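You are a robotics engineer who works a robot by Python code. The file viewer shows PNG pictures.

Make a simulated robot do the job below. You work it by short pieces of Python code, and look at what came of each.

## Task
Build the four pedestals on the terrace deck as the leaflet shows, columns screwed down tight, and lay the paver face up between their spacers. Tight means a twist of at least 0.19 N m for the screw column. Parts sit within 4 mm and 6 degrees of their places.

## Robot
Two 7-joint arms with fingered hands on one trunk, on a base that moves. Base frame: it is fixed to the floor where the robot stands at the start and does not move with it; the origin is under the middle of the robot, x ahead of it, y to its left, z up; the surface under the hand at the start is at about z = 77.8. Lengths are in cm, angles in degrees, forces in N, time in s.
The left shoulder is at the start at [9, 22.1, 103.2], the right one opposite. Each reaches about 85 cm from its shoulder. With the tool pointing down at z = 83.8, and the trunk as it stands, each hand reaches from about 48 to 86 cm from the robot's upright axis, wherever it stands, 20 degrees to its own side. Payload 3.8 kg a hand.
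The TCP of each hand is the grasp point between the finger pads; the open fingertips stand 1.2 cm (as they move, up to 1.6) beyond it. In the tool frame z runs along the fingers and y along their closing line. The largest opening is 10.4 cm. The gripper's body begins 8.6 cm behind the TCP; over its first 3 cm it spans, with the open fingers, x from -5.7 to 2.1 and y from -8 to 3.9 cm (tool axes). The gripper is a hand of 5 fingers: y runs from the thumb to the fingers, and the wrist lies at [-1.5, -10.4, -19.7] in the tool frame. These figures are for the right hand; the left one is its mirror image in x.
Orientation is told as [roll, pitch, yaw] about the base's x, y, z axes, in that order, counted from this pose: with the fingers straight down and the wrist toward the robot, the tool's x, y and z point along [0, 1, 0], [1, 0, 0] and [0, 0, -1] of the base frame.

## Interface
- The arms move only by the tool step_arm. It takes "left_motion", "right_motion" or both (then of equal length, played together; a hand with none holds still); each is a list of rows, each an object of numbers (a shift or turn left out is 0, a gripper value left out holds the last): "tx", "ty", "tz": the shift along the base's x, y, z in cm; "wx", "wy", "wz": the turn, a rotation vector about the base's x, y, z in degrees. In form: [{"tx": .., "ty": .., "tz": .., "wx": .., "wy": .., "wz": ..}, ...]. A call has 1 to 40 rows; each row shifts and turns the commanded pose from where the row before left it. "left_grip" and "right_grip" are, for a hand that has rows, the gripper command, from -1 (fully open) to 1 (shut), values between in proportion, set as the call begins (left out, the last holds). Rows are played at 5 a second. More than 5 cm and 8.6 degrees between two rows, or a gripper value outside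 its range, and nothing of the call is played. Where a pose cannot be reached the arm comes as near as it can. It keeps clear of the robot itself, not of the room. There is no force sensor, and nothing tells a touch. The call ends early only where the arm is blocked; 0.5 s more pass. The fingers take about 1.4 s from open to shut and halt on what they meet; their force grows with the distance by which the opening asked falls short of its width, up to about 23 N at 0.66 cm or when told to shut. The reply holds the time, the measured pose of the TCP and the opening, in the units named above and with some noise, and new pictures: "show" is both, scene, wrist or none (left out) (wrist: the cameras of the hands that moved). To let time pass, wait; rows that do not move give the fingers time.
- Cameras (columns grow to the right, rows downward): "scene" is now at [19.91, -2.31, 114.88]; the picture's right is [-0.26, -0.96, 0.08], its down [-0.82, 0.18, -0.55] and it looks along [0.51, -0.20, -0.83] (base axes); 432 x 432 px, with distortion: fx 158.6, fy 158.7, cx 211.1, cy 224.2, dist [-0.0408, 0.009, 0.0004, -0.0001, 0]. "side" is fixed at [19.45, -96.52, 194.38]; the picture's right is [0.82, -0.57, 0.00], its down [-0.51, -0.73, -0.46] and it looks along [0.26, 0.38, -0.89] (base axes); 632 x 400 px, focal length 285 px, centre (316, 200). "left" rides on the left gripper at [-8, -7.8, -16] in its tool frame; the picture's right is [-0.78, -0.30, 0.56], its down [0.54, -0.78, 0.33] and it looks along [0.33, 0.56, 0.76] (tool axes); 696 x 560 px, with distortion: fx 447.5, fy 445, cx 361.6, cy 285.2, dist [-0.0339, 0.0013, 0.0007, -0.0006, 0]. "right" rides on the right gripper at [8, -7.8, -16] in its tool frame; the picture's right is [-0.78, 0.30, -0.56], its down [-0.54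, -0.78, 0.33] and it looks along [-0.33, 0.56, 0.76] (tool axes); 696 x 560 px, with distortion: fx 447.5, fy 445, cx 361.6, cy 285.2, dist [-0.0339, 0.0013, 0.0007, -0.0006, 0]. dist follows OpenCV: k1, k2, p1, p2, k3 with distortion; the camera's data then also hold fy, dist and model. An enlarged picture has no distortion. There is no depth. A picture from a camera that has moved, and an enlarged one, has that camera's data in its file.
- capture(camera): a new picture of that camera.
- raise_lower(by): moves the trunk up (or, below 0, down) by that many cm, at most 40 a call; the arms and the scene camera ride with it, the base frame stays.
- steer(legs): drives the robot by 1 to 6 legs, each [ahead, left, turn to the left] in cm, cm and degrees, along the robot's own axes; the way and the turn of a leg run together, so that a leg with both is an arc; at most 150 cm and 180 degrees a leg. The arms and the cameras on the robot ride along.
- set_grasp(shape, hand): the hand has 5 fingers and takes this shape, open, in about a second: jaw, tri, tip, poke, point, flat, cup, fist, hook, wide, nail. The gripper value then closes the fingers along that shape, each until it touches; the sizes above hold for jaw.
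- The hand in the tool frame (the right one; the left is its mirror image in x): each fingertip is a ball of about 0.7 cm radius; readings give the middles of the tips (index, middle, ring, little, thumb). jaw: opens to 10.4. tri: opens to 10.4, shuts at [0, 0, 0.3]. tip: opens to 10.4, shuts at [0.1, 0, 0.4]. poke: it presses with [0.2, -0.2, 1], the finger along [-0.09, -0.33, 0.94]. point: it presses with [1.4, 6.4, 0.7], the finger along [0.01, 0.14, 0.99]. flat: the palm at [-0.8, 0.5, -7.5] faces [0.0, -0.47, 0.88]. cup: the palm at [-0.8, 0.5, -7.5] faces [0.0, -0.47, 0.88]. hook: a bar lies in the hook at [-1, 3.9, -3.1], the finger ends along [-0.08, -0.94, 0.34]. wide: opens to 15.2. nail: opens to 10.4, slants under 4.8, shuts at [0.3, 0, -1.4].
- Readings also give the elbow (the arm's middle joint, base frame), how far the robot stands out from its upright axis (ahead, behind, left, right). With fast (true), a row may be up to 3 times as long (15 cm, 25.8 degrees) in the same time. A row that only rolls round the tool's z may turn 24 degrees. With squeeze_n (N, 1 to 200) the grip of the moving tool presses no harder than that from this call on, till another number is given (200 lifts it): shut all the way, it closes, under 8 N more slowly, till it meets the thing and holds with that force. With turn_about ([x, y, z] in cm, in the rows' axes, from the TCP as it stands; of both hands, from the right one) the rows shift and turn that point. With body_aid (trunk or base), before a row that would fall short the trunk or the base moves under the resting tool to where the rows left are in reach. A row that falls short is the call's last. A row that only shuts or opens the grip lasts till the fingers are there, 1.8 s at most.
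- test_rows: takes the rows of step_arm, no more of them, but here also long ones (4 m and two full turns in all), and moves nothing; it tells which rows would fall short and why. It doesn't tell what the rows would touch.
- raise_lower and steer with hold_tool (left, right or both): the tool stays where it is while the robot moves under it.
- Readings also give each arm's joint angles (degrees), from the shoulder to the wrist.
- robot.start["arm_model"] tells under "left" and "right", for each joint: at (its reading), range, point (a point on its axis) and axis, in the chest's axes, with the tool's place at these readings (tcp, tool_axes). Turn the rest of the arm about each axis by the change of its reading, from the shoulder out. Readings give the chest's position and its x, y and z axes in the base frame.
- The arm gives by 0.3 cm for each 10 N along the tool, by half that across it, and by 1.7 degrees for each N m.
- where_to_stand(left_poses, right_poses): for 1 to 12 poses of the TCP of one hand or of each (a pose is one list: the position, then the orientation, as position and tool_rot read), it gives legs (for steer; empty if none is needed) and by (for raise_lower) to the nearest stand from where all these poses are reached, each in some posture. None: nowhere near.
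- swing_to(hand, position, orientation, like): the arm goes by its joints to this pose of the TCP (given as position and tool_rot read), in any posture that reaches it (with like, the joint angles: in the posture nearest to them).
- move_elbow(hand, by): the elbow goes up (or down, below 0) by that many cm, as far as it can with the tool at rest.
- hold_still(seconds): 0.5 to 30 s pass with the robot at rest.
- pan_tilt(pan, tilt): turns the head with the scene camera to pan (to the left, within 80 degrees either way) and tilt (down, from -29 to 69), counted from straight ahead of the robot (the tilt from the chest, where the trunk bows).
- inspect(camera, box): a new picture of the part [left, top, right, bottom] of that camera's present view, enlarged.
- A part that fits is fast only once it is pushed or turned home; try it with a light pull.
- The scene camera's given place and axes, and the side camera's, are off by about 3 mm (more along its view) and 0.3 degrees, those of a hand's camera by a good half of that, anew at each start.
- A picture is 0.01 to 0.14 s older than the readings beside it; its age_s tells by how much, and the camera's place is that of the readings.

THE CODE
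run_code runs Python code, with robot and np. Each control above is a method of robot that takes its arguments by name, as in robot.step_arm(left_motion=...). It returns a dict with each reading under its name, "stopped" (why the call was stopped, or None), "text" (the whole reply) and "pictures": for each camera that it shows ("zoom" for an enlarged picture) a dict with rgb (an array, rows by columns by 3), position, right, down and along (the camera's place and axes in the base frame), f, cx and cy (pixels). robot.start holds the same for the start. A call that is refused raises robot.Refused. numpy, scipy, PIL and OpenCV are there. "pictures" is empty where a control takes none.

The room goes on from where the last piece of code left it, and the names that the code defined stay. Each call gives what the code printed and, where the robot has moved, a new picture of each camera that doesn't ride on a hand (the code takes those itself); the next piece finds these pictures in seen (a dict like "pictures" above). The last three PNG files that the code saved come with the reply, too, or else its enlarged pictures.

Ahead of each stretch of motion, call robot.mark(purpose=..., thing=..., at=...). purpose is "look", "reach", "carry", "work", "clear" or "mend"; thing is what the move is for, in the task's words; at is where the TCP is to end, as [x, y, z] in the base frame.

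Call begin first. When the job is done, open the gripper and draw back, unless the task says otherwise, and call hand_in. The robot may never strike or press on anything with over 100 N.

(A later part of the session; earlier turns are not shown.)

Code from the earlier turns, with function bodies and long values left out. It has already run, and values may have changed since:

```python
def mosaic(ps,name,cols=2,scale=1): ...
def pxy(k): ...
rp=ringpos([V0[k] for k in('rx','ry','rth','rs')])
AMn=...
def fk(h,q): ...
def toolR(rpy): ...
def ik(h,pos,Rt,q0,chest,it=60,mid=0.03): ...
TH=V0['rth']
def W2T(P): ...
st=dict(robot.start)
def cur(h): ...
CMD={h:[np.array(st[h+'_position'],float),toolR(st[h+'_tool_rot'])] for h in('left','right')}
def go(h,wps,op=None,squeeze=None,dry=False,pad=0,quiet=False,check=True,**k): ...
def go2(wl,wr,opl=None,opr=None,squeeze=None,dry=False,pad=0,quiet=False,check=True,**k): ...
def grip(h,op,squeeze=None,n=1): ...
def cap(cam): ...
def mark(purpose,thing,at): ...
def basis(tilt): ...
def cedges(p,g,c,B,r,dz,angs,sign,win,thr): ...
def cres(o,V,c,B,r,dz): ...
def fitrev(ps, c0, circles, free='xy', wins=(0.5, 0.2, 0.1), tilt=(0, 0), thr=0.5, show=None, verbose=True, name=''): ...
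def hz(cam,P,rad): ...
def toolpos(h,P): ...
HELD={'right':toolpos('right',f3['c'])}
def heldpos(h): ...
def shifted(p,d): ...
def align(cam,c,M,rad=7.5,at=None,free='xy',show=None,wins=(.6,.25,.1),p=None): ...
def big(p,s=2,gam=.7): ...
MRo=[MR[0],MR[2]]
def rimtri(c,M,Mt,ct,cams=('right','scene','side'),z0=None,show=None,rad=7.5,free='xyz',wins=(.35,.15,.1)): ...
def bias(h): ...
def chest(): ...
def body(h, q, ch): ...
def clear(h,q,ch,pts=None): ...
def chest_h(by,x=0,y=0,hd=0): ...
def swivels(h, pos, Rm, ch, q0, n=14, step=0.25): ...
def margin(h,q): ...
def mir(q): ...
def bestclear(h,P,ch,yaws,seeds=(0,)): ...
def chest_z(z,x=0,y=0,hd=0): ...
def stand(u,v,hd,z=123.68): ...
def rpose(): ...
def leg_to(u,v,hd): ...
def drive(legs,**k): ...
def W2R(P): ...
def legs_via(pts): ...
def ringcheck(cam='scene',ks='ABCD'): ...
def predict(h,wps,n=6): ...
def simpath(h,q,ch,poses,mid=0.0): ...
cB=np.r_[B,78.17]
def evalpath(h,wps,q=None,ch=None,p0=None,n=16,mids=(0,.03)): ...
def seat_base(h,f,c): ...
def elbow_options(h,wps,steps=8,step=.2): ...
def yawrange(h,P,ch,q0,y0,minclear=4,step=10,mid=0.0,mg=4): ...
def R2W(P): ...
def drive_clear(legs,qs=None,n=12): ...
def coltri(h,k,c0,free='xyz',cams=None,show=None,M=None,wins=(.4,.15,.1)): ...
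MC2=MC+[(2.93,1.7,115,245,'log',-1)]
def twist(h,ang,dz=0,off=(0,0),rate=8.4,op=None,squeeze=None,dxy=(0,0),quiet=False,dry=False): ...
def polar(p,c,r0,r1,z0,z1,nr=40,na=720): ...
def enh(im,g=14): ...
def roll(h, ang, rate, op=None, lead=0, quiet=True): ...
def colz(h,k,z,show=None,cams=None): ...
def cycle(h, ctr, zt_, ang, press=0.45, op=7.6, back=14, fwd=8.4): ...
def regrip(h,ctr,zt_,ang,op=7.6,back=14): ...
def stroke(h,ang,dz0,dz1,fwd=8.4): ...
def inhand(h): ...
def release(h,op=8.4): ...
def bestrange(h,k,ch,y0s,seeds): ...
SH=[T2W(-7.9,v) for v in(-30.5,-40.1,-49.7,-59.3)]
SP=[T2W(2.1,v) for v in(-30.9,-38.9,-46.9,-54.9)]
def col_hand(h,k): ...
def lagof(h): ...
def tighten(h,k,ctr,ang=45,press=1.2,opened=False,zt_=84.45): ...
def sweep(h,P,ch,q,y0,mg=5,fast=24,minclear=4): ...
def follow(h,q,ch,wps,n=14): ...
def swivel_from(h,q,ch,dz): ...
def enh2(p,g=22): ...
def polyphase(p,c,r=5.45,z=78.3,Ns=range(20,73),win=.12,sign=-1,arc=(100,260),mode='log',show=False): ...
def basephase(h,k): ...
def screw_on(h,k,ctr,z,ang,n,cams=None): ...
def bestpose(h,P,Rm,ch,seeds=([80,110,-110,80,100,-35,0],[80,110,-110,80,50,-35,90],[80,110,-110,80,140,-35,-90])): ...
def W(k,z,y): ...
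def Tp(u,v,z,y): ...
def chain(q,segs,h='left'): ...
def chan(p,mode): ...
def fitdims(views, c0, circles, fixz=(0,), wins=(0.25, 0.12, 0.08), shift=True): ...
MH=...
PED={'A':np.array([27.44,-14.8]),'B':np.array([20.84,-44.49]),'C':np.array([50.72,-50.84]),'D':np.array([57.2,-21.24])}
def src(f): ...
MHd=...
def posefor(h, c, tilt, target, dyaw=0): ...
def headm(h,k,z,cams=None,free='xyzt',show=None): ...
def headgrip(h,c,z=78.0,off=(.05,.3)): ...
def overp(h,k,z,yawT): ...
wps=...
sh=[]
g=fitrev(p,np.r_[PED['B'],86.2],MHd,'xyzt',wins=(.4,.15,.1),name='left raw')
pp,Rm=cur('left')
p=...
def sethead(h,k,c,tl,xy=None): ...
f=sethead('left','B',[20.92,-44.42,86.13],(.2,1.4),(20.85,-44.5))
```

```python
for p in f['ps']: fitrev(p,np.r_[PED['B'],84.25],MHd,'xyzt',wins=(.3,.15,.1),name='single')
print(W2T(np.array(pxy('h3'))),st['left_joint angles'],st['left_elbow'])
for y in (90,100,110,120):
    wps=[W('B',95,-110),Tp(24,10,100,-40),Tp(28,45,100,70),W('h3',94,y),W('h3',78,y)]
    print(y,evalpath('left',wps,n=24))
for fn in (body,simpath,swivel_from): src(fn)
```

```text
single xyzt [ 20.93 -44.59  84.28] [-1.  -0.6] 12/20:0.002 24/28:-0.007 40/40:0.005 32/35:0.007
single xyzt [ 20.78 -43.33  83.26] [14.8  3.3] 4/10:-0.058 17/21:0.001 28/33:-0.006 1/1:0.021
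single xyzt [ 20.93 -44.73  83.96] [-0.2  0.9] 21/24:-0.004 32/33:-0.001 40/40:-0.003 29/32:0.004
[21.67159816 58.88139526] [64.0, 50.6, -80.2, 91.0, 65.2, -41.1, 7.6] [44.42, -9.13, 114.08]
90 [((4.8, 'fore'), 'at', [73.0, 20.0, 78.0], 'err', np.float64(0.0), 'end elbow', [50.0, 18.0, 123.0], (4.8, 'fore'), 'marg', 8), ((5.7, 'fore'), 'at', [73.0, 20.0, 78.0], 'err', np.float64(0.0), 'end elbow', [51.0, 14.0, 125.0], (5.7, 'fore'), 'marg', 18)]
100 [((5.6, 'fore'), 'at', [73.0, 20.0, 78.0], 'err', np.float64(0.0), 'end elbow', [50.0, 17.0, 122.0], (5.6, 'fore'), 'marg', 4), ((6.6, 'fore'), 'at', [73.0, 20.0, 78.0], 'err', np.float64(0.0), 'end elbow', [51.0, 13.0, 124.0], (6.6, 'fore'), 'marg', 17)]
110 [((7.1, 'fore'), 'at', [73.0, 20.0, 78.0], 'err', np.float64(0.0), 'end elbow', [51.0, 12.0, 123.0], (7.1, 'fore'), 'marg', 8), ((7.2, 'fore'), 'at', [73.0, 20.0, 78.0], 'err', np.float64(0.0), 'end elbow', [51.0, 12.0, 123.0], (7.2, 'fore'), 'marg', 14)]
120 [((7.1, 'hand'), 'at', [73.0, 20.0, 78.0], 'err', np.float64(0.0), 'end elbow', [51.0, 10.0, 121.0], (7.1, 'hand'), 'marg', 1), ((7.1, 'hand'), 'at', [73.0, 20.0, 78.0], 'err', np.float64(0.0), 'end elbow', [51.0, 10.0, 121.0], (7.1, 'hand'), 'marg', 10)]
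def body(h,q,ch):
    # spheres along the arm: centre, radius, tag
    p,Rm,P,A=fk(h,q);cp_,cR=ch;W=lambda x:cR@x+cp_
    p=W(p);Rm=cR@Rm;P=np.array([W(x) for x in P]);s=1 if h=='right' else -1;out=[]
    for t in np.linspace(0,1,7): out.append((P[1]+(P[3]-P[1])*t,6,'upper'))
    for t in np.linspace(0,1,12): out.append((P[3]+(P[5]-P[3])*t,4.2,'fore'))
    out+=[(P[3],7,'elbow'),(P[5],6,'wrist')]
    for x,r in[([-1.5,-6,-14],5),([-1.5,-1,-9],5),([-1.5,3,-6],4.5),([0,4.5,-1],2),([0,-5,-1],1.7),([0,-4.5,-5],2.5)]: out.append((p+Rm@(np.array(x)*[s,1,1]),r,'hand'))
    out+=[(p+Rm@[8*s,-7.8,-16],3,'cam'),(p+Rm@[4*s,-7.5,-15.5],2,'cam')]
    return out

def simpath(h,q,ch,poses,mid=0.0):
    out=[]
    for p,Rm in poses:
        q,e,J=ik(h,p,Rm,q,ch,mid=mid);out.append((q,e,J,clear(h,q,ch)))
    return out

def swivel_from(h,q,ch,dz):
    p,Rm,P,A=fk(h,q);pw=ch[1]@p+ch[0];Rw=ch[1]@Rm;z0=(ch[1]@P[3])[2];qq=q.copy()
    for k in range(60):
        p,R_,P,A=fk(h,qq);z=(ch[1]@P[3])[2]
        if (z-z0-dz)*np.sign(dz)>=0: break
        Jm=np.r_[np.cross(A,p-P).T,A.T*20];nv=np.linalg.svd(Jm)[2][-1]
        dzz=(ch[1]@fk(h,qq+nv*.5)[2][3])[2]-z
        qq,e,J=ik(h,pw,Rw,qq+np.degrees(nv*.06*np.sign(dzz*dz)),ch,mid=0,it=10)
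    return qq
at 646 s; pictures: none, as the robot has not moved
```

View /workdir/runs/start0/c.png

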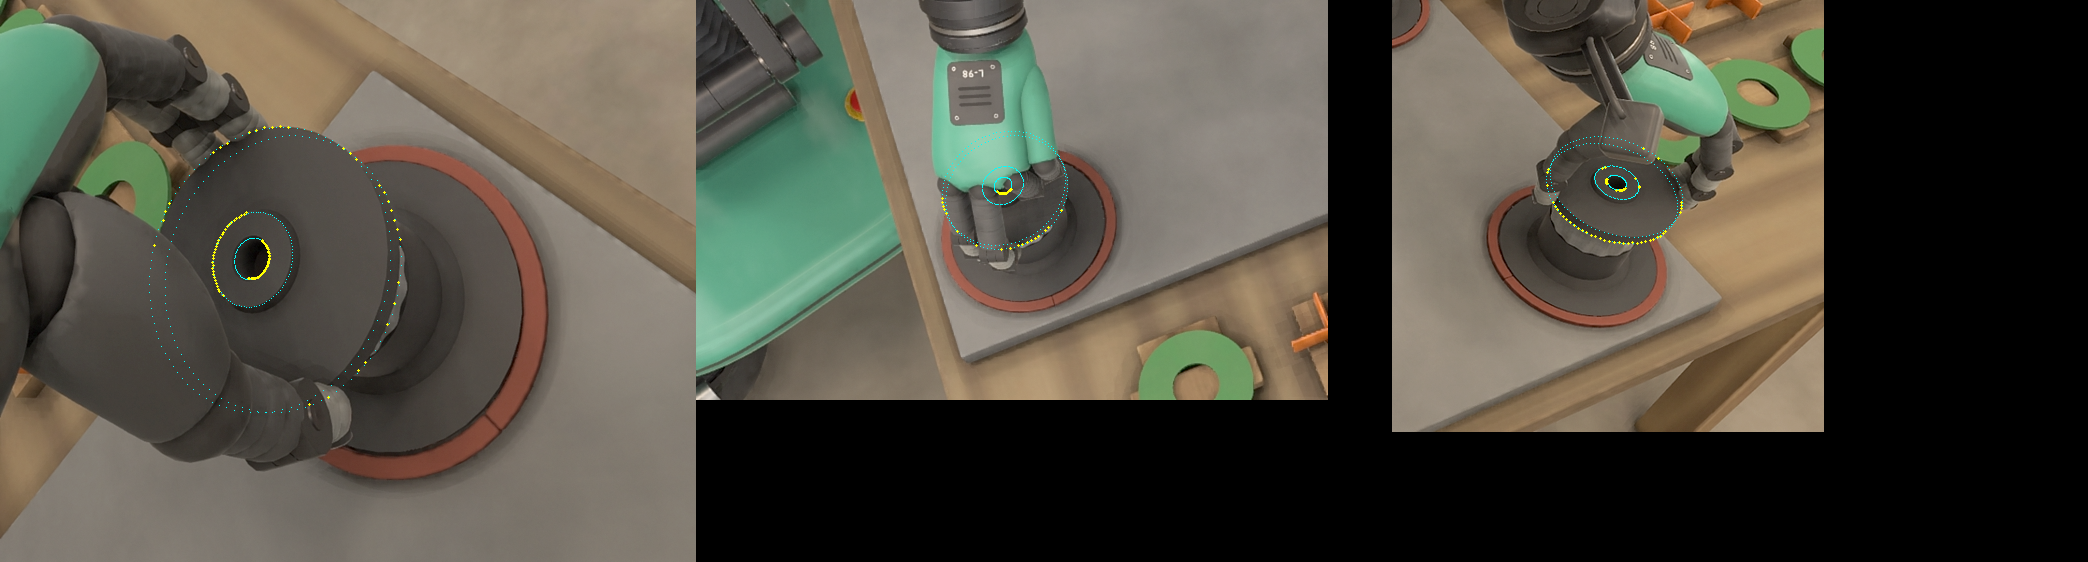

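```python
mark('clear','head',W('B',95,-110))
release('left',10.4)
mark('reach','head',W('h3',78,110))
go('left',[W('B',96,-110),Tp(24,10,100,-40),Tp(28,45,100,70),W('h3',95,110),W('h3',86,110)],v=4,blend=5)
print(st['left_joint angles'],st['left_elbow'],clear('left',np.array(st['left_joint angles']),chest()))
print(evalpath('left',[W('h3',78,110)],n=6))
sh=[]
p=hz('left',np.r_[pxy('h3'),77.8],7)
f=fitrev(p,np.r_[pxy('h3'),76.2],MH,'xy',wins=(.8,.3,.1),show=sh,name='h3 hand')
g=headm('left','B',84.28,cams=('side','scene'),show=sh)
mosaic(sh,'a.png',3)
print(pxy('h3'))
```

```text
left [20.81, -44.41, 86.11] [1.4, 0.6, -122.3] open 10.2 cmd [ 20.84 -44.41  86.06] [   1.3    0.6 -122.2] t 647.4
   wrist sprang back by -0.1
left [72.71, 20.08, 85.99] [-0.2, 0.2, 97.5] open 10.19 cmd [72.66 20.16 86.  ] [ 0.   0.  97.8] t 655.8
[78.4, 118.0, -120.3, 73.1, 85.0, -78.2, 141.1] [48.27, 20.91, 125.11] (9.3, 'hand')
[((6.5, 'fore'), 'at', [73.0, 20.0, 78.0], 'err', np.float64(0.0), 'end elbow', [51.0, 14.0, 122.0], (6.8, 'fore'), 'marg', 0), ((6.8, 'fore'), 'at', [73.0, 20.0, 78.0], 'err', np.float64(0.0), 'end elbow', [51.0, 13.0, 122.0], (6.9, 'fore'), 'marg', 2)]
h3 hand xy [72.94 20.05 76.2 ]  43/43:0.017 38/40:0.020 40/40:-0.000 35/35:0.014 24/29:0.010
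head xyzt [ 20.92 -44.47  84.25] [ 0.2 -0.4] 43/43:0.011 9/17:-0.039 40/40:0.010 35/35:-0.019 27/29:0.012 40/40:-0.003 39/39:0.003 32/32:-0.009
[np.float64(72.65520864097826), np.float64(20.159816587023165)]
at 656 s; pictures: scene, side
```

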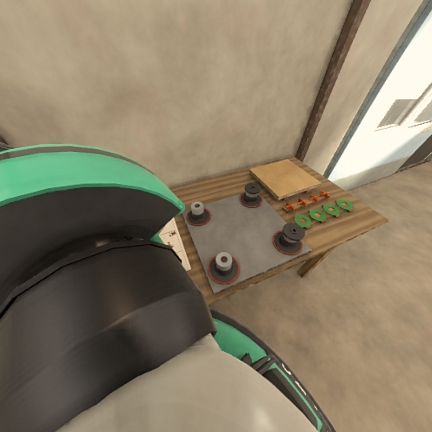

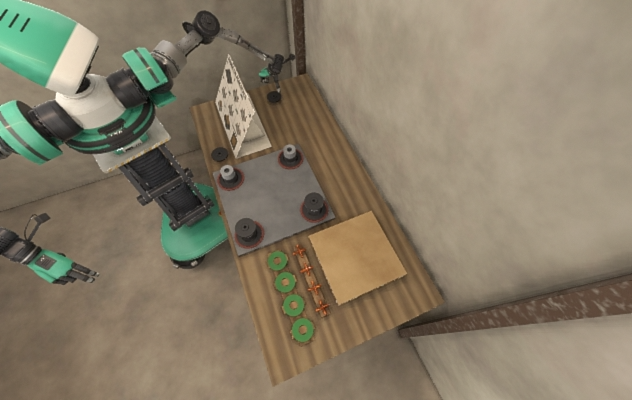

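View /workdir/runs/start0/a.png

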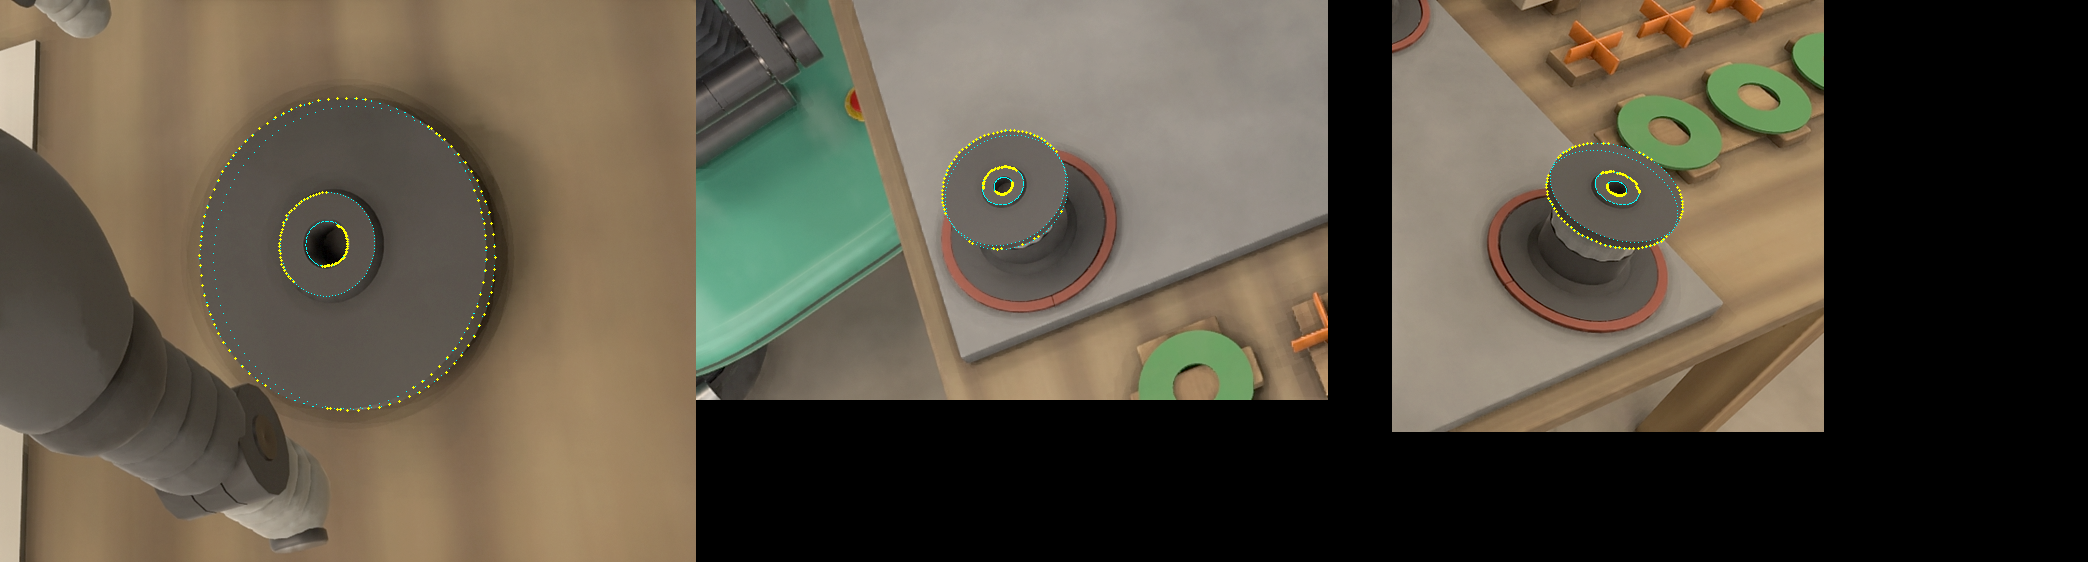

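```python
c3=f['c'].copy()
def headgrip(h,c,z=78.0,off=(.05,.2)):
    p,Rm=CMD[h];b=np.array(st[h+'_position'])-p
    t=np.r_[c[:2],z]-Rm@[off[0],off[1],0];t[:2]-=.5*b[:2]
    go(h,[list(t+[0,0,2.5]),list(t)],v=2.5,acc=.8,blend=1)
    print(st[h+'_joint angles'],st[h+'_elbow'],clear(h,np.array(st[h+'_joint angles']),chest()))
    p=hz(h,np.r_[c[:2],77.8],6)
    f=fitrev(p,c,MH,'xy',wins=(.5,.2,.1),name='before closing');pp,Rm=cur(h);o=Rm.T@(f['c']-pp);print(o)
    if np.hypot(o[0]-off[0],o[1]-off[1])>.4: raise RuntimeError('off')
    grip(h,0,squeeze=10,n=6)
    p=hz(h,np.r_[c[:2],77.8],6);sh=[]
    f=fitrev(p,f['c'],MH,'xy',wins=(.5,.2,.1),show=sh,name='gripped')
    pp,Rm=cur(h);HELD[h]=Rm.T@(f['c']-pp);print(HELD[h]);mosaic(sh,'a.png',1)
headgrip('left',c3-[.1,-.03,0])
```

```text
left [72.96, 19.87, 78.09] [-0.2, 0.3, 97.5] open 10.19 cmd [72.89 19.92 78.  ] [ 0.   0.  97.8] t 657.6
[80.2, 99.7, -147.4, 59.1, 107.3, -60.4, 139.2] [50.93, 13.39, 122.22] (7.1, 'fore')
before closing xy [72.81 20.04 76.2 ]  26/31:-0.003 33/36:-0.002 39/40:0.003 32/35:-0.001 28/32:-0.012
[0.13021316 0.1963916  1.88855457]
left [72.95, 19.91, 78.1] [-0.2, 0.2, 97.5] open 7.5 cmd [72.89 19.92 78.  ] [ 0.   0.  97.8] t 659.8
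 tips [[-0.84, 4.39, 0.32], [0.92, 4.46, 0.44], [2.52, -0.66, -6.32], [3.55, -0.71, -6.81], [-0.01, -4.58, 0.27]]
gripped xy [72.72 19.56 76.2 ]  18/23:-0.004 28/30:-0.001 40/40:0.007 29/33:0.003 23/29:-0.013
[ 0.28140769 -0.30820874  1.90011671]
at 660 s; pictures: scene, side, a.png
```

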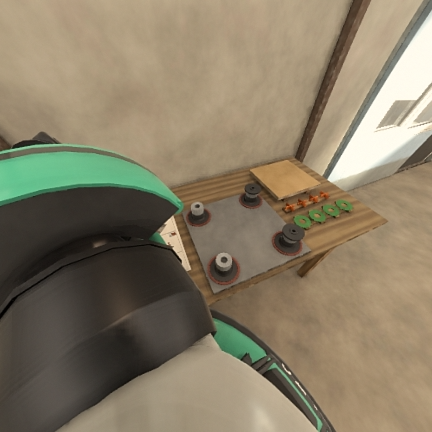

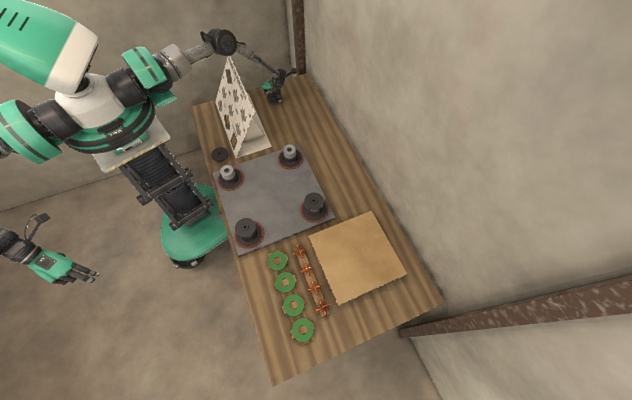

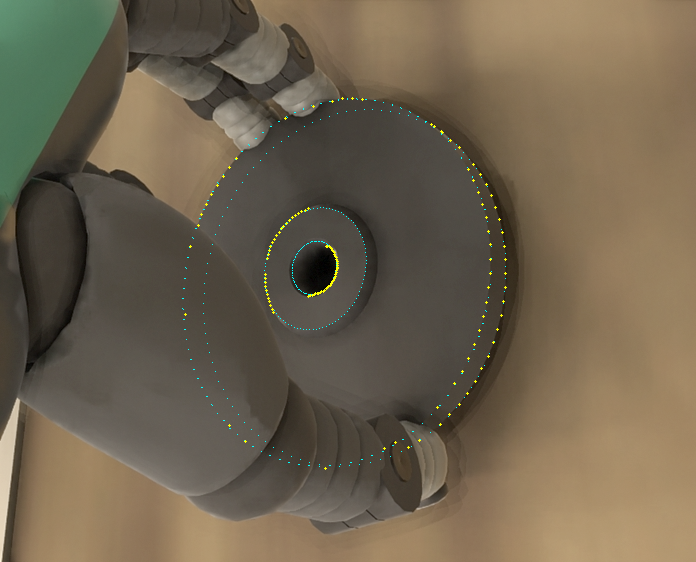

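```python
p=hz('left',np.r_[c3[:2],77.8],6)
g=fitrev(p,heldpos('left'),MH,'xyzt',wins=(.3,.15,.1),name='tilt')
for yd in (40,50,60,70):
    wps=[W('h3',94,110),Tp(26,35,96,80),W('D',94,yd),overp('left','D',86.1,yd),overp('left','D',84,yd)]
    print(yd,evalpath('left',wps,n=20))
go('left',wps,v=4,blend=5,dry=True)
```

```text
tilt xyzt [72.72 19.56 76.2 ] [-0.1 -0.1] 18/21:0.002 29/31:0.001 39/40:0.010 34/34:0.004 22/26:-0.009
40 [((6.8, 'fore'), 'at', [58.0, -21.0, 86.0], 'err', np.float64(0.0), 'end elbow', [51.0, 4.0, 121.0], (6.8, 'fore'), 'marg', 3), ((6.3, 'fore'), 'at', [58.0, -21.0, 86.0], 'err', np.float64(0.0), 'end elbow', [51.0, 5.0, 120.0], (6.3, 'fore'), 'marg', 5)]
50 [((7.2, 'fore'), 'at', [58.0, -21.0, 86.0], 'err', np.float64(0.0), 'end elbow', [51.0, 3.0, 120.0], (7.2, 'fore'), 'marg', 3), ((6.5, 'fore'), 'at', [58.0, -21.0, 86.0], 'err', np.float64(0.0), 'end elbow', [51.0, 4.0, 119.0], (6.5, 'fore'), 'marg', 5)]
60 [((7.5, 'fore'), 'at', [58.0, -21.0, 86.0], 'err', np.float64(0.0), 'end elbow', [51.0, 2.0, 119.0], (7.5, 'fore'), 'marg', 3), ((6.6, 'fore'), 'at', [58.0, -21.0, 86.0], 'err', np.float64(0.0), 'end elbow', [51.0, 3.0, 118.0], (6.6, 'fore'), 'marg', 5)]
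70 [((7.7, 'fore'), 'at', [58.0, -21.0, 86.0], 'err', np.float64(0.0), 'end elbow', [50.0, 1.0, 119.0], (7.7, 'fore'), 'marg', 3), ((6.8, 'fore'), 'at', [58.0, -21.0, 86.0], 'err', np.float64(0.0), 'end elbow', [50.0, 2.0, 117.0], (6.8, 'fore'), 'marg', 4)]
22 rows: every row is in reach
left fingertips at the last pose, as now bent (base frame): [[60.8, -17.9, 85.5], [59.3, -16.9, 85.5], [55.2, -20.3, 92.2], [54.2, -19.8, 92.7], [55.2, -25.0, 85.6]]
at 660 s; pictures: scene, side, 1236_zoom.png
```

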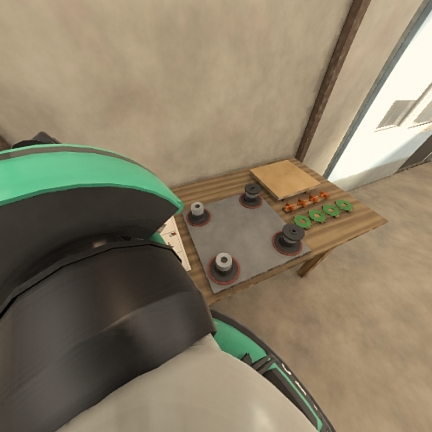

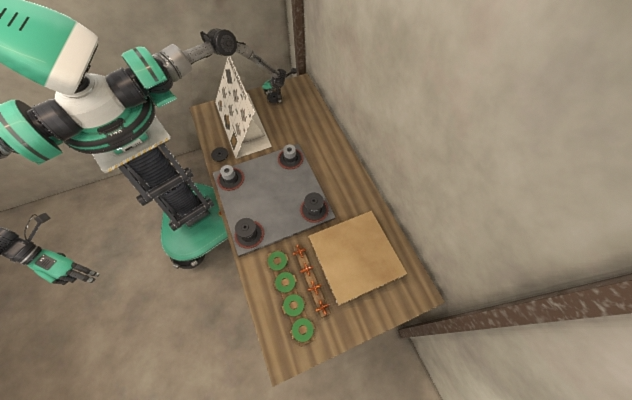

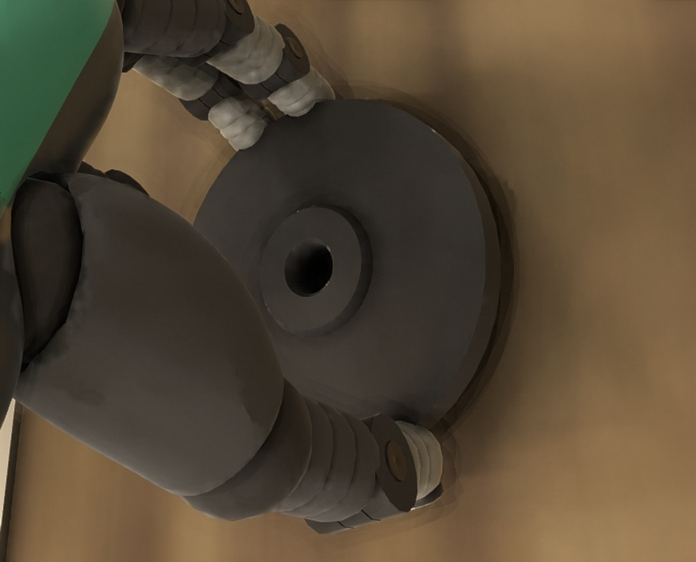

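```python
g=colz('left','D',80.34,cams=('side','scene'));print(PED['D'])
wps=[list(CMD['left'][0]+[0,0,5])+[0,0,TH+110],W('h3',94,105),Tp(24,35,96,80),W('D',94,60),overp('left','D',86.1,60)]
mark('carry','head',overp('left','D',84.25,60))
go('left',wps,v=4,blend=5,pad=1)
print(st['left_elbow'],clear('left',np.array(st['left_joint angles']),chest()))
sh=[];f=headm('left','D',86.1,show=sh);mosaic(sh,'a.png',3)
print(PED['D'],heldpos('left'))
def headcheck(f,k,z=86.15):
    for p in f['ps']:
        try:
            fitrev(p,np.r_[PED[k],z],MHd,'xy',wins=(.4,.15,.1),name='  fixed z')
            fitrev(p,np.r_[PED[k],80.34],[MC2[2]],'xy',wins=(.3,.15,.1),name='  knurl')
        except Exception as e: print(e)
    fitrev(f['ps'][0],np.r_[PED[k],z],MHd,'xyzt',wins=(.4,.15,.1),name='hand')
    fitrev(f['ps'][1:],np.r_[PED[k],z],MHd,'xyzt',wins=(.4,.15,.1),name='others')
headcheck(f,'D')
```

```text
column xyz [ 57.1  -21.24  80.34]  85/85:-0.013 73/78:-0.009 82/82:-0.003 67/72:-0.009
[ 57.2  -21.24]
left [57.74, -21.31, 88.14] [0.1, 0.1, 47.6] open 7.59 cmd [ 57.62 -21.2   88.  ] [ 0.   0.  47.8] t 664.6
[50.83, 2.8, 119.46] (8.3, 'fore')
head xyzt [ 57.4  -21.03  86.05] [-0.2 -1.9] 16/18:0.003 24/29:-0.024 40/40:0.005 34/35:0.013 22/25:-0.022 21/25:-0.005 3/6:0.048 5/9:0.040 18/23:0.004 24/24:-0.013 38/38:0.007 16/18:-0.028
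[ 57.2  -21.24] [ 57.31968315 -21.34805656  86.24091815]
  fixed z xy [ 57.36 -21.1   86.15]  16/19:-0.001 11/28:-0.056 40/40:0.003 35/35:0.001
  knurl xy [ 57.11 -21.18  80.34]  31/33:0.001
  fixed z xy [ 57.32 -21.17  86.15]  24/26:-0.006 17/19:-0.006 3/6:0.002 7/11:-0.007
  knurl xy [ 57.16 -21.2   80.34]  32/32:-0.004
  fixed z xy [ 57.2  -20.98  86.15]  8/14:0.032 23/23:-0.016 38/38:0.004 17/21:0.005
  knurl xy [ 57.17 -21.26  80.34]  28/29:-0.003
hand xyzt [ 57.41 -20.96  85.97] [ 0.2 -1.8] 16/19:-0.004 27/31:-0.007 40/40:0.012 32/35:0.011
others xyzt [ 57.39 -21.08  86.02] [-0.9 -1.3] 26/28:-0.004 19/24:-0.012 3/8:0.020 5/6:0.012 17/20:-0.000 22/22:-0.013 38/38:0.002 17/19:-0.007
at 665 s; pictures: scene, side
```

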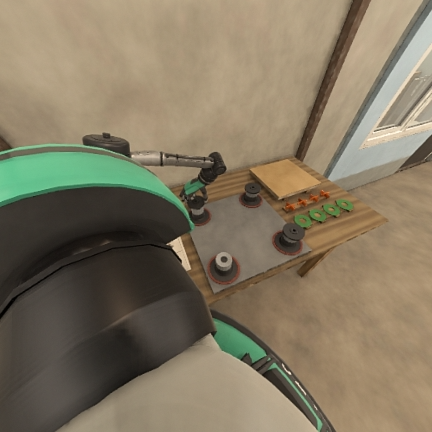

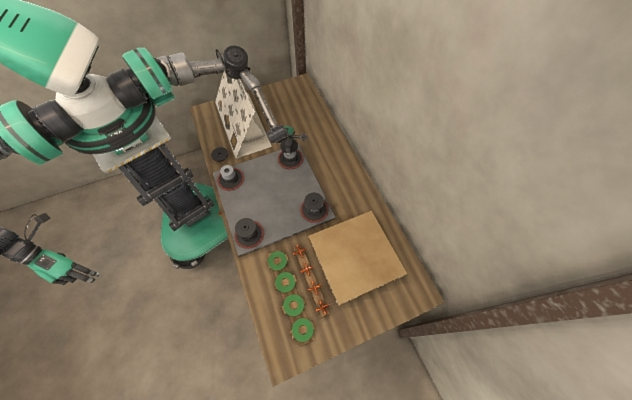

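View /workdir/runs/start0/a.png

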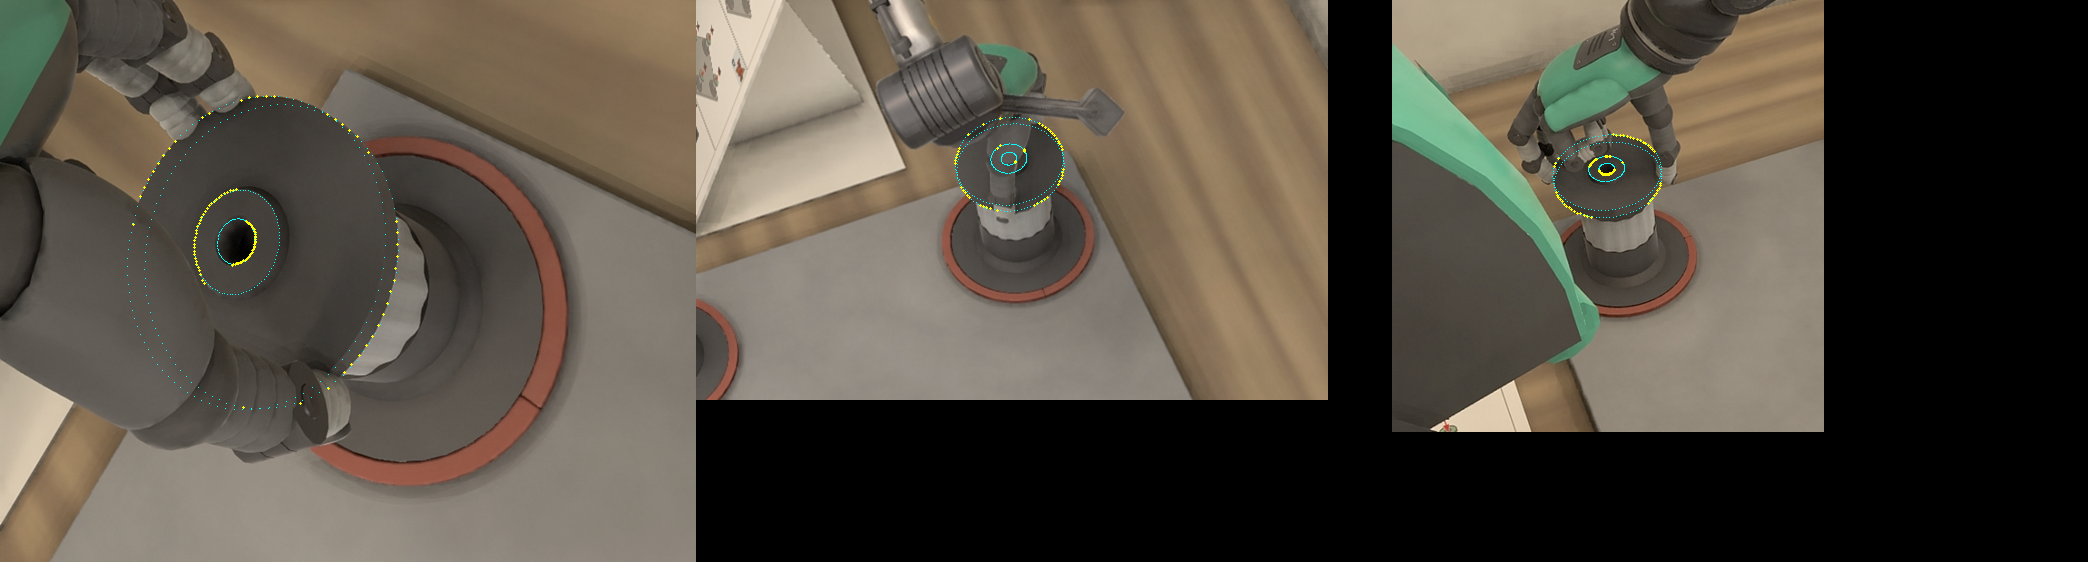

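```python
PED['D']=np.array([57.13,-21.23])
w1=posefor('left',[57.39,-21.05,86.04],(-.3,-1.7),[*PED['D'],85.7]);w2=posefor('left',[57.39,-21.05,86.04],(-.3,-1.7),[*PED['D'],83.92])
mark('carry','head',w2[:3])
go('left',[list(w1),list(w2)],v=0.6,acc=.4,blend=.15,pad=1)
sh=[];f=headm('left','D',84.25,show=sh);mosaic(sh,'c.png',3)
fitrev(f['ps'][0],np.r_[PED['D'],84.25],MHd,'xyzt',wins=(.4,.15,.1),name='hand');
print(st['left_joint angles'],st['right_joint angles'],st['right_position'],rpose(),st['chest position'],st['trunk travel left (down, up)'])
```

```text
left [57.43, -21.36, 86.19] [1.1, 0.7, 47.6] open 7.57 cmd [ 57.41 -21.39  85.87] [ 1.5  0.9 47.8] t 666.2
head xyzt [ 57.06 -21.22  84.3 ] [ 0.1 -0.2] 17/20:0.012 20/25:-0.021 40/40:-0.000 33/35:0.011 21/24:-0.019 16/16:-0.006 6/10:0.007 21/25:0.000 34/36:-0.005 40/40:0.011 10/20:-0.038
hand xyzt [ 57.07 -21.19  84.27] [ 0.3 -0.4] 18/20:-0.001 20/26:-0.007 40/40:0.007 33/35:0.005
[55.0, 78.1, -74.4, 88.7, 63.2, -98.7, 146.7] [26.4, 106.0, -39.1, 125.7, 91.6, -31.9, 3.4] [-30.97, -33.37, 99.21] [  0.49   9.11 -86.2 ] [-0.1, 10.21, 123.86] [-31.0, 14.6]
at 666 s; pictures: scene, side
```

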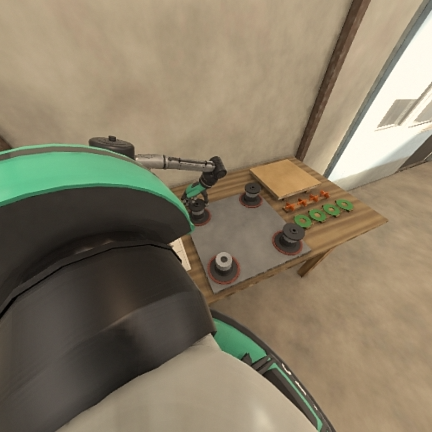

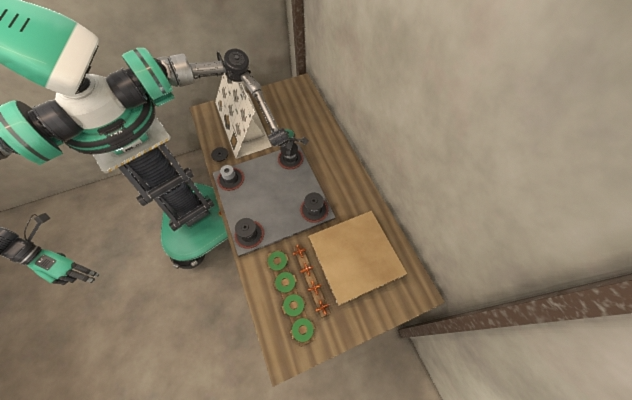

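```python
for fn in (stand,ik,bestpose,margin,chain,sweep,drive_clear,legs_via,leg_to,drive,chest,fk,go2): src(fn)
print(SH,SP,W2T(np.array(pxy('h4'))))
print(robot.start['arm_model']['right'])
```

```text
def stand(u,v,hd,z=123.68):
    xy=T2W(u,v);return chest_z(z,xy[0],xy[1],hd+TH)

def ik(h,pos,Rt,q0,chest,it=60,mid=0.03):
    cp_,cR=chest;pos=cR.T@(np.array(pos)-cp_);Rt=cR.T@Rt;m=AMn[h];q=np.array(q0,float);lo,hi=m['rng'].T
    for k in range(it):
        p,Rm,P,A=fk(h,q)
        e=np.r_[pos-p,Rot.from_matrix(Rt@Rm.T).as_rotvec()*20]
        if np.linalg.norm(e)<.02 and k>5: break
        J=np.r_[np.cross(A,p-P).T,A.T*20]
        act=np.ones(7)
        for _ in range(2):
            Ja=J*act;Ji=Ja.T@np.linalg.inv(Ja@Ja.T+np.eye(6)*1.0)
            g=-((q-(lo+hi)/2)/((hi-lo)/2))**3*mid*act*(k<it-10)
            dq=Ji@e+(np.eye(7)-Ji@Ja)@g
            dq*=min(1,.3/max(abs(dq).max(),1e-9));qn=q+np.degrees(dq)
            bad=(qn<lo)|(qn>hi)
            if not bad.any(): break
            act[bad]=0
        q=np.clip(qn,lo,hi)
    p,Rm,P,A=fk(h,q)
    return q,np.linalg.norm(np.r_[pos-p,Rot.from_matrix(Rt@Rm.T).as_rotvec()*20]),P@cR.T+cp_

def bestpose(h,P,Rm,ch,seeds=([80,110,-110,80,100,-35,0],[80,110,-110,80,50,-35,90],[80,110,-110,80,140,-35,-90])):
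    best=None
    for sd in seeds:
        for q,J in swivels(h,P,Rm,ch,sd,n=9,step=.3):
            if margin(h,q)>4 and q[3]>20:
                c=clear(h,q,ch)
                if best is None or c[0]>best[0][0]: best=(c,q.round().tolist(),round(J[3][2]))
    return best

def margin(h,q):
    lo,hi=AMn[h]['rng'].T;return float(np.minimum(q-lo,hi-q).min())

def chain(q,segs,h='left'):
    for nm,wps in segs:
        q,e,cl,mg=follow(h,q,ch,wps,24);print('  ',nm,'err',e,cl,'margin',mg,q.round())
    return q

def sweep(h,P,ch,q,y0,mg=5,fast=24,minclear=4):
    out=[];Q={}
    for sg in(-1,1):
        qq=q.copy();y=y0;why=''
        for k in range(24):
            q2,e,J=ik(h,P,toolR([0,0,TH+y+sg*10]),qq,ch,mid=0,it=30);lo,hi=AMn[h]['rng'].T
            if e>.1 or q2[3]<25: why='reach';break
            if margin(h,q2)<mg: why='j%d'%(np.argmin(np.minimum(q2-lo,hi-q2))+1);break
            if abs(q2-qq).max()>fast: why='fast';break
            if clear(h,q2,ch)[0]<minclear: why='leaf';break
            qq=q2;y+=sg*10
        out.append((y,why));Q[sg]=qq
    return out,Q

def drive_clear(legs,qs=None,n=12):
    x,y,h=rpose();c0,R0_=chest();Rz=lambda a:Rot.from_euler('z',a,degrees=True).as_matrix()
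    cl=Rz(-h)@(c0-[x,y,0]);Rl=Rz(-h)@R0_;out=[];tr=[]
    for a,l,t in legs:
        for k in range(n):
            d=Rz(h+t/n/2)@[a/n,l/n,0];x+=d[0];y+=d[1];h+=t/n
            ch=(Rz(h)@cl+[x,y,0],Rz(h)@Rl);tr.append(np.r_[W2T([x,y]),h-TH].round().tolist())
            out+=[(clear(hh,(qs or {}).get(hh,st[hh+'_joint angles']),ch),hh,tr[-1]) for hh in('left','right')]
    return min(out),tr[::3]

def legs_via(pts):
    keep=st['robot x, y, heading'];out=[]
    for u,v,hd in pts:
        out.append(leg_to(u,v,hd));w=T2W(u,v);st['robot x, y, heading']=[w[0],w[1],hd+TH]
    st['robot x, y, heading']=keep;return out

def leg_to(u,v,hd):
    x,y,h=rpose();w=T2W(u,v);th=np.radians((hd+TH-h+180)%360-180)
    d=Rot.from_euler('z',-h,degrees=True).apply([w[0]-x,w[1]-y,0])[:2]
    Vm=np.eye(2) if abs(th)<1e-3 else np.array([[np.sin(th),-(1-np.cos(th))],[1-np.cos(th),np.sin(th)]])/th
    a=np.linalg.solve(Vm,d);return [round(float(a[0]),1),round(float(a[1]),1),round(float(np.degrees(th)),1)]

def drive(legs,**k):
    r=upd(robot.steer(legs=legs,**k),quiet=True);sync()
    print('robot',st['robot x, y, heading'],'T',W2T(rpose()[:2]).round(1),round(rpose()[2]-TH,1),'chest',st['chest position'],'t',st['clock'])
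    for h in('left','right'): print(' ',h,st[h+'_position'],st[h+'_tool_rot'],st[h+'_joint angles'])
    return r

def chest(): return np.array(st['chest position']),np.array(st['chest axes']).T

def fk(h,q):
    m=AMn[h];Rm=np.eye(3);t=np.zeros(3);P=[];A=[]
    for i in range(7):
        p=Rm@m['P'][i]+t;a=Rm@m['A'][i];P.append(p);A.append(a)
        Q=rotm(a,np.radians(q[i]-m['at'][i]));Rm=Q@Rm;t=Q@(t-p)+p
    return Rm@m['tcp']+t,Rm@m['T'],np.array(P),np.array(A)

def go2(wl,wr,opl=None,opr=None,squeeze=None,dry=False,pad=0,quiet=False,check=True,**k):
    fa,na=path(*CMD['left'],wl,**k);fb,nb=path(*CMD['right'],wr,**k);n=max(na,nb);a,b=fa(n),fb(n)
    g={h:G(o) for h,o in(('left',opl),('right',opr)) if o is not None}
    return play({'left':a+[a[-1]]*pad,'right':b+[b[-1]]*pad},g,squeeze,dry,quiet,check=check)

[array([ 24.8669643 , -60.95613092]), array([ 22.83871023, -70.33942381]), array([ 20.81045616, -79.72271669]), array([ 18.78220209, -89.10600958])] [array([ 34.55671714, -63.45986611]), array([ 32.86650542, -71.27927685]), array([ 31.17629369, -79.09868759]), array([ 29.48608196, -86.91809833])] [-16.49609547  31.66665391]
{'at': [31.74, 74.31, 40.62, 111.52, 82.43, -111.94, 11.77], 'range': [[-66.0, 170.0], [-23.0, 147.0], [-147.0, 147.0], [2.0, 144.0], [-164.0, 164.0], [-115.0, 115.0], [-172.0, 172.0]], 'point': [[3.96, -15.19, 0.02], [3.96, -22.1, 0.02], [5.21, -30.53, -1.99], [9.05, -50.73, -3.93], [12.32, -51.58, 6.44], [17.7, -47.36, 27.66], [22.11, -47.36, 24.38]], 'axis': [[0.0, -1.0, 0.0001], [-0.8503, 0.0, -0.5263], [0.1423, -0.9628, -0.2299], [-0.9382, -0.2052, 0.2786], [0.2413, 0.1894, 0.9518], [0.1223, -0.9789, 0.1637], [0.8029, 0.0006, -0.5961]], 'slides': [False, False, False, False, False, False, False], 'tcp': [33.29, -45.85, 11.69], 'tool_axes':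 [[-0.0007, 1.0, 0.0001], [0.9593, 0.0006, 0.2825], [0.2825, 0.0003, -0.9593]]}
at 666 s; pictures: none, as the robot has not moved
```

```python
import time,itertools
def PW(xy,z,y): return [xy[0],xy[1],z,0,0,TH+y]
jobs={'left':[('h4',pxy('h4'),78,(0,45,90)),('A',PED['A'],86.3,(-45,0,45,90)),('D',PED['D'],86.5,(45,)),('Dhi',PED['D'],93,(45,)),('sh0',SH[0],77.5,(-45,)),('sp0',SP[0],78.3,(-45,))],
 'right':[('A',PED['A'],86.5,(45,)),('B',PED['B'],86.5,(45,)),('C',PED['C'],86.5,(45,)),('Chi',PED['C'],93,(45,)),('sh1',SH[1],77.5,(45,-45)),('sh3',SH[3],77.5,(45,-45)),('sp1',SP[1],78.3,(45,-45)),('sp3',SP[3],78.3,(45,-45))]}
seed={'left':[60,50,-20,100,90,-80,0],'right':[31.7,74.3,40.6,111.5,82.4,-100,11.8]}
print(AMn['left']['rng'].T, AMn['left']['at'])
def score(u,v,hd,z,verbose=False):
    ch=stand(u,v,hd,z);out=[]
    for h,js in jobs.items():
        for nm,xy,zz,ys in js:
            best=None
            for y in ys:
                q,e,J=ik(h,np.r_[xy,zz],toolR([0,0,TH+y]),seed[h],ch,mid=.06,it=40)
                s=min(margin(h,q),q[3]-15,(clear(h,q,ch)[0]-2)*4) if e<.2 else -e
                if verbose: print(h,nm,y,round(e,1),q.round(),clear(h,q,ch),round(s))
                if best is None or s>best[0]: best=(round(s),h[0]+nm,y)
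            out.append(best)
    return sorted(out)[:3]
t0=time.time()
for z in (112,123.7):
    for u in (-54,-50,-46):
        for v in (-20,-15,-10):
            print(z,u,v,score(u,v,0,z))
print(time.time()-t0)
```

```text
[[ -66.  -23. -147.    2. -164. -115. -172.]
 [ 170.  147.  147.  144.  164.  115.  172.]] [ 120.43    5.44  -60.2    89.82   64.53 -115.17   72.53]
112 -54 -20 [(-30, 'rA', 45), (-11, 'rChi', 45), (11, 'lh4', 90)]
112 -54 -15 [(-25, 'rA', 45), (-8, 'rChi', 45), (8, 'lh4', 90)]
112 -54 -10 [(-17, 'rA', 45), (5, 'lh4', 90), (5, 'rB', 45)]
112 -50 -20 [(-28, 'rA', 45), (8, 'rB', 45), (11, 'lh4', 90)]
112 -50 -15 [(-21, 'rA', 45), (2, 'rB', 45), (6, 'lA', -45)]
112 -50 -10 [(-18, 'rA', 45), (-6, 'rB', 45), (2, 'lA', 90)]
112 -46 -20 [(-29, 'rA', 45), (2, 'rB', 45), (7, 'lA', -45)]
112 -46 -15 [(-23, 'rA', 45), (-7, 'rB', 45), (-1, 'lA', -45)]
112 -46 -10 [(-21, 'rA', 45), (-8, 'rB', 45), (-1, 'lA', 90)]
123.7 -54 -20 [(-9, 'rA', 45), (-2, 'rC', 45), (-1, 'rChi', 45)]
123.7 -54 -15 [(-1, 'rC', 45), (0, 'rChi', 45), (5, 'rA', 45)]
123.7 -54 -10 [(-1, 'lsp0', -45), (-1, 'rC', 45), (12, 'lh4', 90)]
123.7 -50 -20 [(-33, 'rA', 45), (12, 'lh4', 90), (13, 'rC', 45)]
123.7 -50 -15 [(6, 'rA', 45), (12, 'lh4', 90), (18, 'lsp0', -45)]
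123.7 -50 -10 [(6, 'lsp0', -45), (12, 'lh4', 90), (15, 'rB', 45)]
123.7 -46 -20 [(-35, 'rA', 45), (12, 'lh4', 90), (17, 'rB', 45)]
123.7 -46 -15 [(7, 'rA', 45), (12, 'lh4', 90), (12, 'rB', 45)]
123.7 -46 -10 [(8, 'rB', 45), (11, 'lA', -45), (12, 'lh4', 90)]
1.5007703304290771
at 666 s; pictures: none, as the robot has not moved
```

```python
S=(-49,-14,0)
print(score(*S,123.8,True))
ch=chest()
q0=np.array(st['left_joint angles'])
for tgt in ([Tp(15.2,15.2,94,60),Tp(4,6,99,16)],[Tp(15.2,15.2,94,60),Tp(5,10,99,16)],[Tp(15.2,15.2,94,60),Tp(0,0,99,16)]):
    q,e,cl,mg=follow('left',q0,ch,tgt,16);print(e,cl,mg,q.round(),W2R(np.array(tgt[-1][:3])) if 0 else '')
    for pts in ([(-52,8,-50),S],[(-51.5,4,-45),S],[(-51,0,-55),S]):
        legs=legs_via(pts);print('   ',legs,drive_clear(legs,{'left':q}))
```

```text
left h4 0 0.0 [-36.  36.  26. 109.  51. -46. -12.] (1.2, 'hand') -3
left h4 45 0.0 [-32.  34.  16. 117.   7. -62.  56.] (2.3, 'hand') 1
left h4 90 0.0 [-14.  45.  -4. 110.   6. -96. 107.] (5.1, 'hand') 12
left A -45 0.0 [-33.  59.  16. 125.  73. -52. -30.] (11.7, 'hand') 19
left A 0 0.0 [-35.  53.  10. 137.  25. -59.  37.] (9.8, 'hand') 7
left A 45 0.0 [ -4.  62. -27. 136.  10. -94.  96.] (9.3, 'hand') 8
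left A 90 0.0 [  57.   61.  -84.  124.   45. -112.  153.] (10.4, 'hand') 3
left D 45 0.0 [ 52.  26. -45.  64.  13. -78.  70.] (10.7, 'hand') 35
left Dhi 45 0.0 [ 57.  30. -46.  70.  18. -85.  69.] (9.3, 'hand') 29
left sh0 -45 0.0 [ 37.   4. -70.  80.  18. -56.  26.] (27.5, 'elbow') 27
left sp0 -45 0.0 [ 49.  -6. -66.  54.  32. -46.  12.] (29.5, 'elbow') 17
right A 45 0.0 [ 56. -14. -88.  76.  25. -66.  50.] (9.3, 'hand') 9
right B 45 0.0 [ 13.  32. -45. 128.  23. -72.  13.] (37.8, 'hand') 16
right C 45 0.0 [ 59.   6. -48.  47.  54. -54. -21.] (39.0, 'cam') 29
right Chi 45 0.0 [ 64.  11. -51.  56.  56. -61. -15.] (38.8, 'hand') 34
right sh1 45 0.0 [ -4.  18.   8. 103.  47. -73. -51.] (61.6, 'hand') 41
right sh1 -45 0.0 [ -3.  24. -19. 111. -14. -84.  71.] (53.3, 'cam') 31
right sh3 45 0.0 [  6.  28.  25.  77.  60. -82. -75.] (77.7, 'upper') 33
right sh3 -45 0.0 [ -5.  11.  20. 103.  -5. -66.  30.] (72.4, 'cam') 34
right sp1 45 0.0 [ 17.  25.  -7.  83.  51. -67. -46.] (61.0, 'hand') 48
right sp1 -45 0.0 [ 20.  25. -31.  92.  -6. -83.  75.] (51.8, 'cam') 32
right sp3 45 0.0 [ 24.  31.   6.  62.  61. -74. -69.] (76.9, 'hand') 41
right sp3 -45 0.0 [ 12.  22.   0.  87.  -5. -70.  47.] (67.7, 'cam') 45
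[(9, 'rA', 45), (12, 'lh4', 90), (16, 'rB', 45)]
0.0 (7.5, 'fore') 4 [  66.   78.  -69.  119.   53. -111.  125.] 
    [[19.5, -16.6, 24.0], [12.4, -19.3, 50.0]] (((2.4, 'hand'), 'left', [-53.0, -5.0, -21.0]), [[-47.0, 31.0, -72.0], [-50.0, 25.0, -66.0], [-51.0, 19.0, -60.0], [-52.0, 12.0, -54.0], [-52.0, 6.0, -46.0], [-53.0, 0.0, -33.0], [-53.0, -5.0, -21.0], [-51.0, -11.0, -8.0]])
    [[22.6, -19.1, 29.0], [9.4, -16.1, 45.0]] (((2.3, 'hand'), 'left', [-52.0, -7.0, -19.0]), [[-47.0, 31.0, -72.0], [-50.0, 24.0, -64.0], [-51.0, 16.0, -57.0], [-52.0, 9.0, -50.0], [-52.0, 2.0, -41.0], [-52.0, -2.0, -30.0], [-52.0, -7.0, -19.0], [-50.0, -11.0, -8.0]])
    [[27.8, -18.3, 19.0], [8.6, -11.9, 55.0]] (((3.3, 'hand'), 'left', [-51.0, -11.0, -14.0]), [[-47.0, 30.0, -72.0], [-49.0, 22.0, -68.0], [-50.0, 14.0, -63.0], [-51.0, 6.0, -58.0], [-51.0, -1.0, -50.0], [-52.0, -5.0, -37.0], [-52.0, -8.0, -23.0], [-50.0, -12.0, -9.0]])
0.0 (7.5, 'fore') 6 [  64.   87.  -69.  125.   54. -107.  125.] 
    [[19.5, -16.6, 24.0], [12.4, -19.3, 50.0]] (((2.0, 'hand'), 'left', [-53.0, -3.0, -25.0]), [[-47.0, 31.0, -72.0], [-50.0, 25.0, -66.0], [-51.0, 19.0, -60.0], [-52.0, 12.0, -54.0], [-52.0, 6.0, -46.0], [-53.0, 0.0, -33.0], [-53.0, -5.0, -21.0], [-51.0, -11.0, -8.0]])
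    [[22.6, -19.1, 29.0], [9.4, -16.1, 45.0]] (((2.1, 'hand'), 'left', [-52.0, -5.0, -23.0]), [[-47.0, 31.0, -72.0], [-50.0, 24.0, -64.0], [-51.0, 16.0, -57.0], [-52.0, 9.0, -50.0], [-52.0, 2.0, -41.0], [-52.0, -2.0, -30.0], [-52.0, -7.0, -19.0], [-50.0, -11.0, -8.0]])
    [[27.8, -18.3, 19.0], [8.6, -11.9, 55.0]] (((3.5, 'hand'), 'left', [-51.0, -10.0, -18.0]), [[-47.0, 30.0, -72.0], [-49.0, 22.0, -68.0], [-50.0, 14.0, -63.0], [-51.0, 6.0, -58.0], [-51.0, -1.0, -50.0], [-52.0, -5.0, -37.0], [-52.0, -8.0, -23.0], [-50.0, -12.0, -9.0]])
0.0 (7.5, 'fore') 0 [  75.   64.  -77.  110.   54. -115.  129.] 
    [[19.5, -16.6, 24.0], [12.4, -19.3, 50.0]] (((4.1, 'hand'), 'left', [-51.0, -11.0, -8.0]), [[-47.0, 31.0, -72.0], [-50.0, 25.0, -66.0], [-51.0, 19.0, -60.0], [-52.0, 12.0, -54.0], [-52.0, 6.0, -46.0], [-53.0, 0.0, -33.0], [-53.0, -5.0, -21.0], [-51.0, -11.0, -8.0]])
    [[22.6, -19.1, 29.0], [9.4, -16.1, 45.0]] (((4.0, 'hand'), 'left', [-50.0, -11.0, -8.0]), [[-47.0, 31.0, -72.0], [-50.0, 24.0, -64.0], [-51.0, 16.0, -57.0], [-52.0, 9.0, -50.0], [-52.0, 2.0, -41.0], [-52.0, -2.0, -30.0], [-52.0, -7.0, -19.0], [-50.0, -11.0, -8.0]])
    [[27.8, -18.3, 19.0], [8.6, -11.9, 55.0]] (((4.2, 'hand'), 'left', [-50.0, -13.0, -5.0]), [[-47.0, 30.0, -72.0], [-49.0, 22.0, -68.0], [-50.0, 14.0, -63.0], [-51.0, 6.0, -58.0], [-51.0, -1.0, -50.0], [-52.0, -5.0, -37.0], [-52.0, -8.0, -23.0], [-50.0, -12.0, -9.0]])
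at 666 s; pictures: none, as the robot has not moved
```

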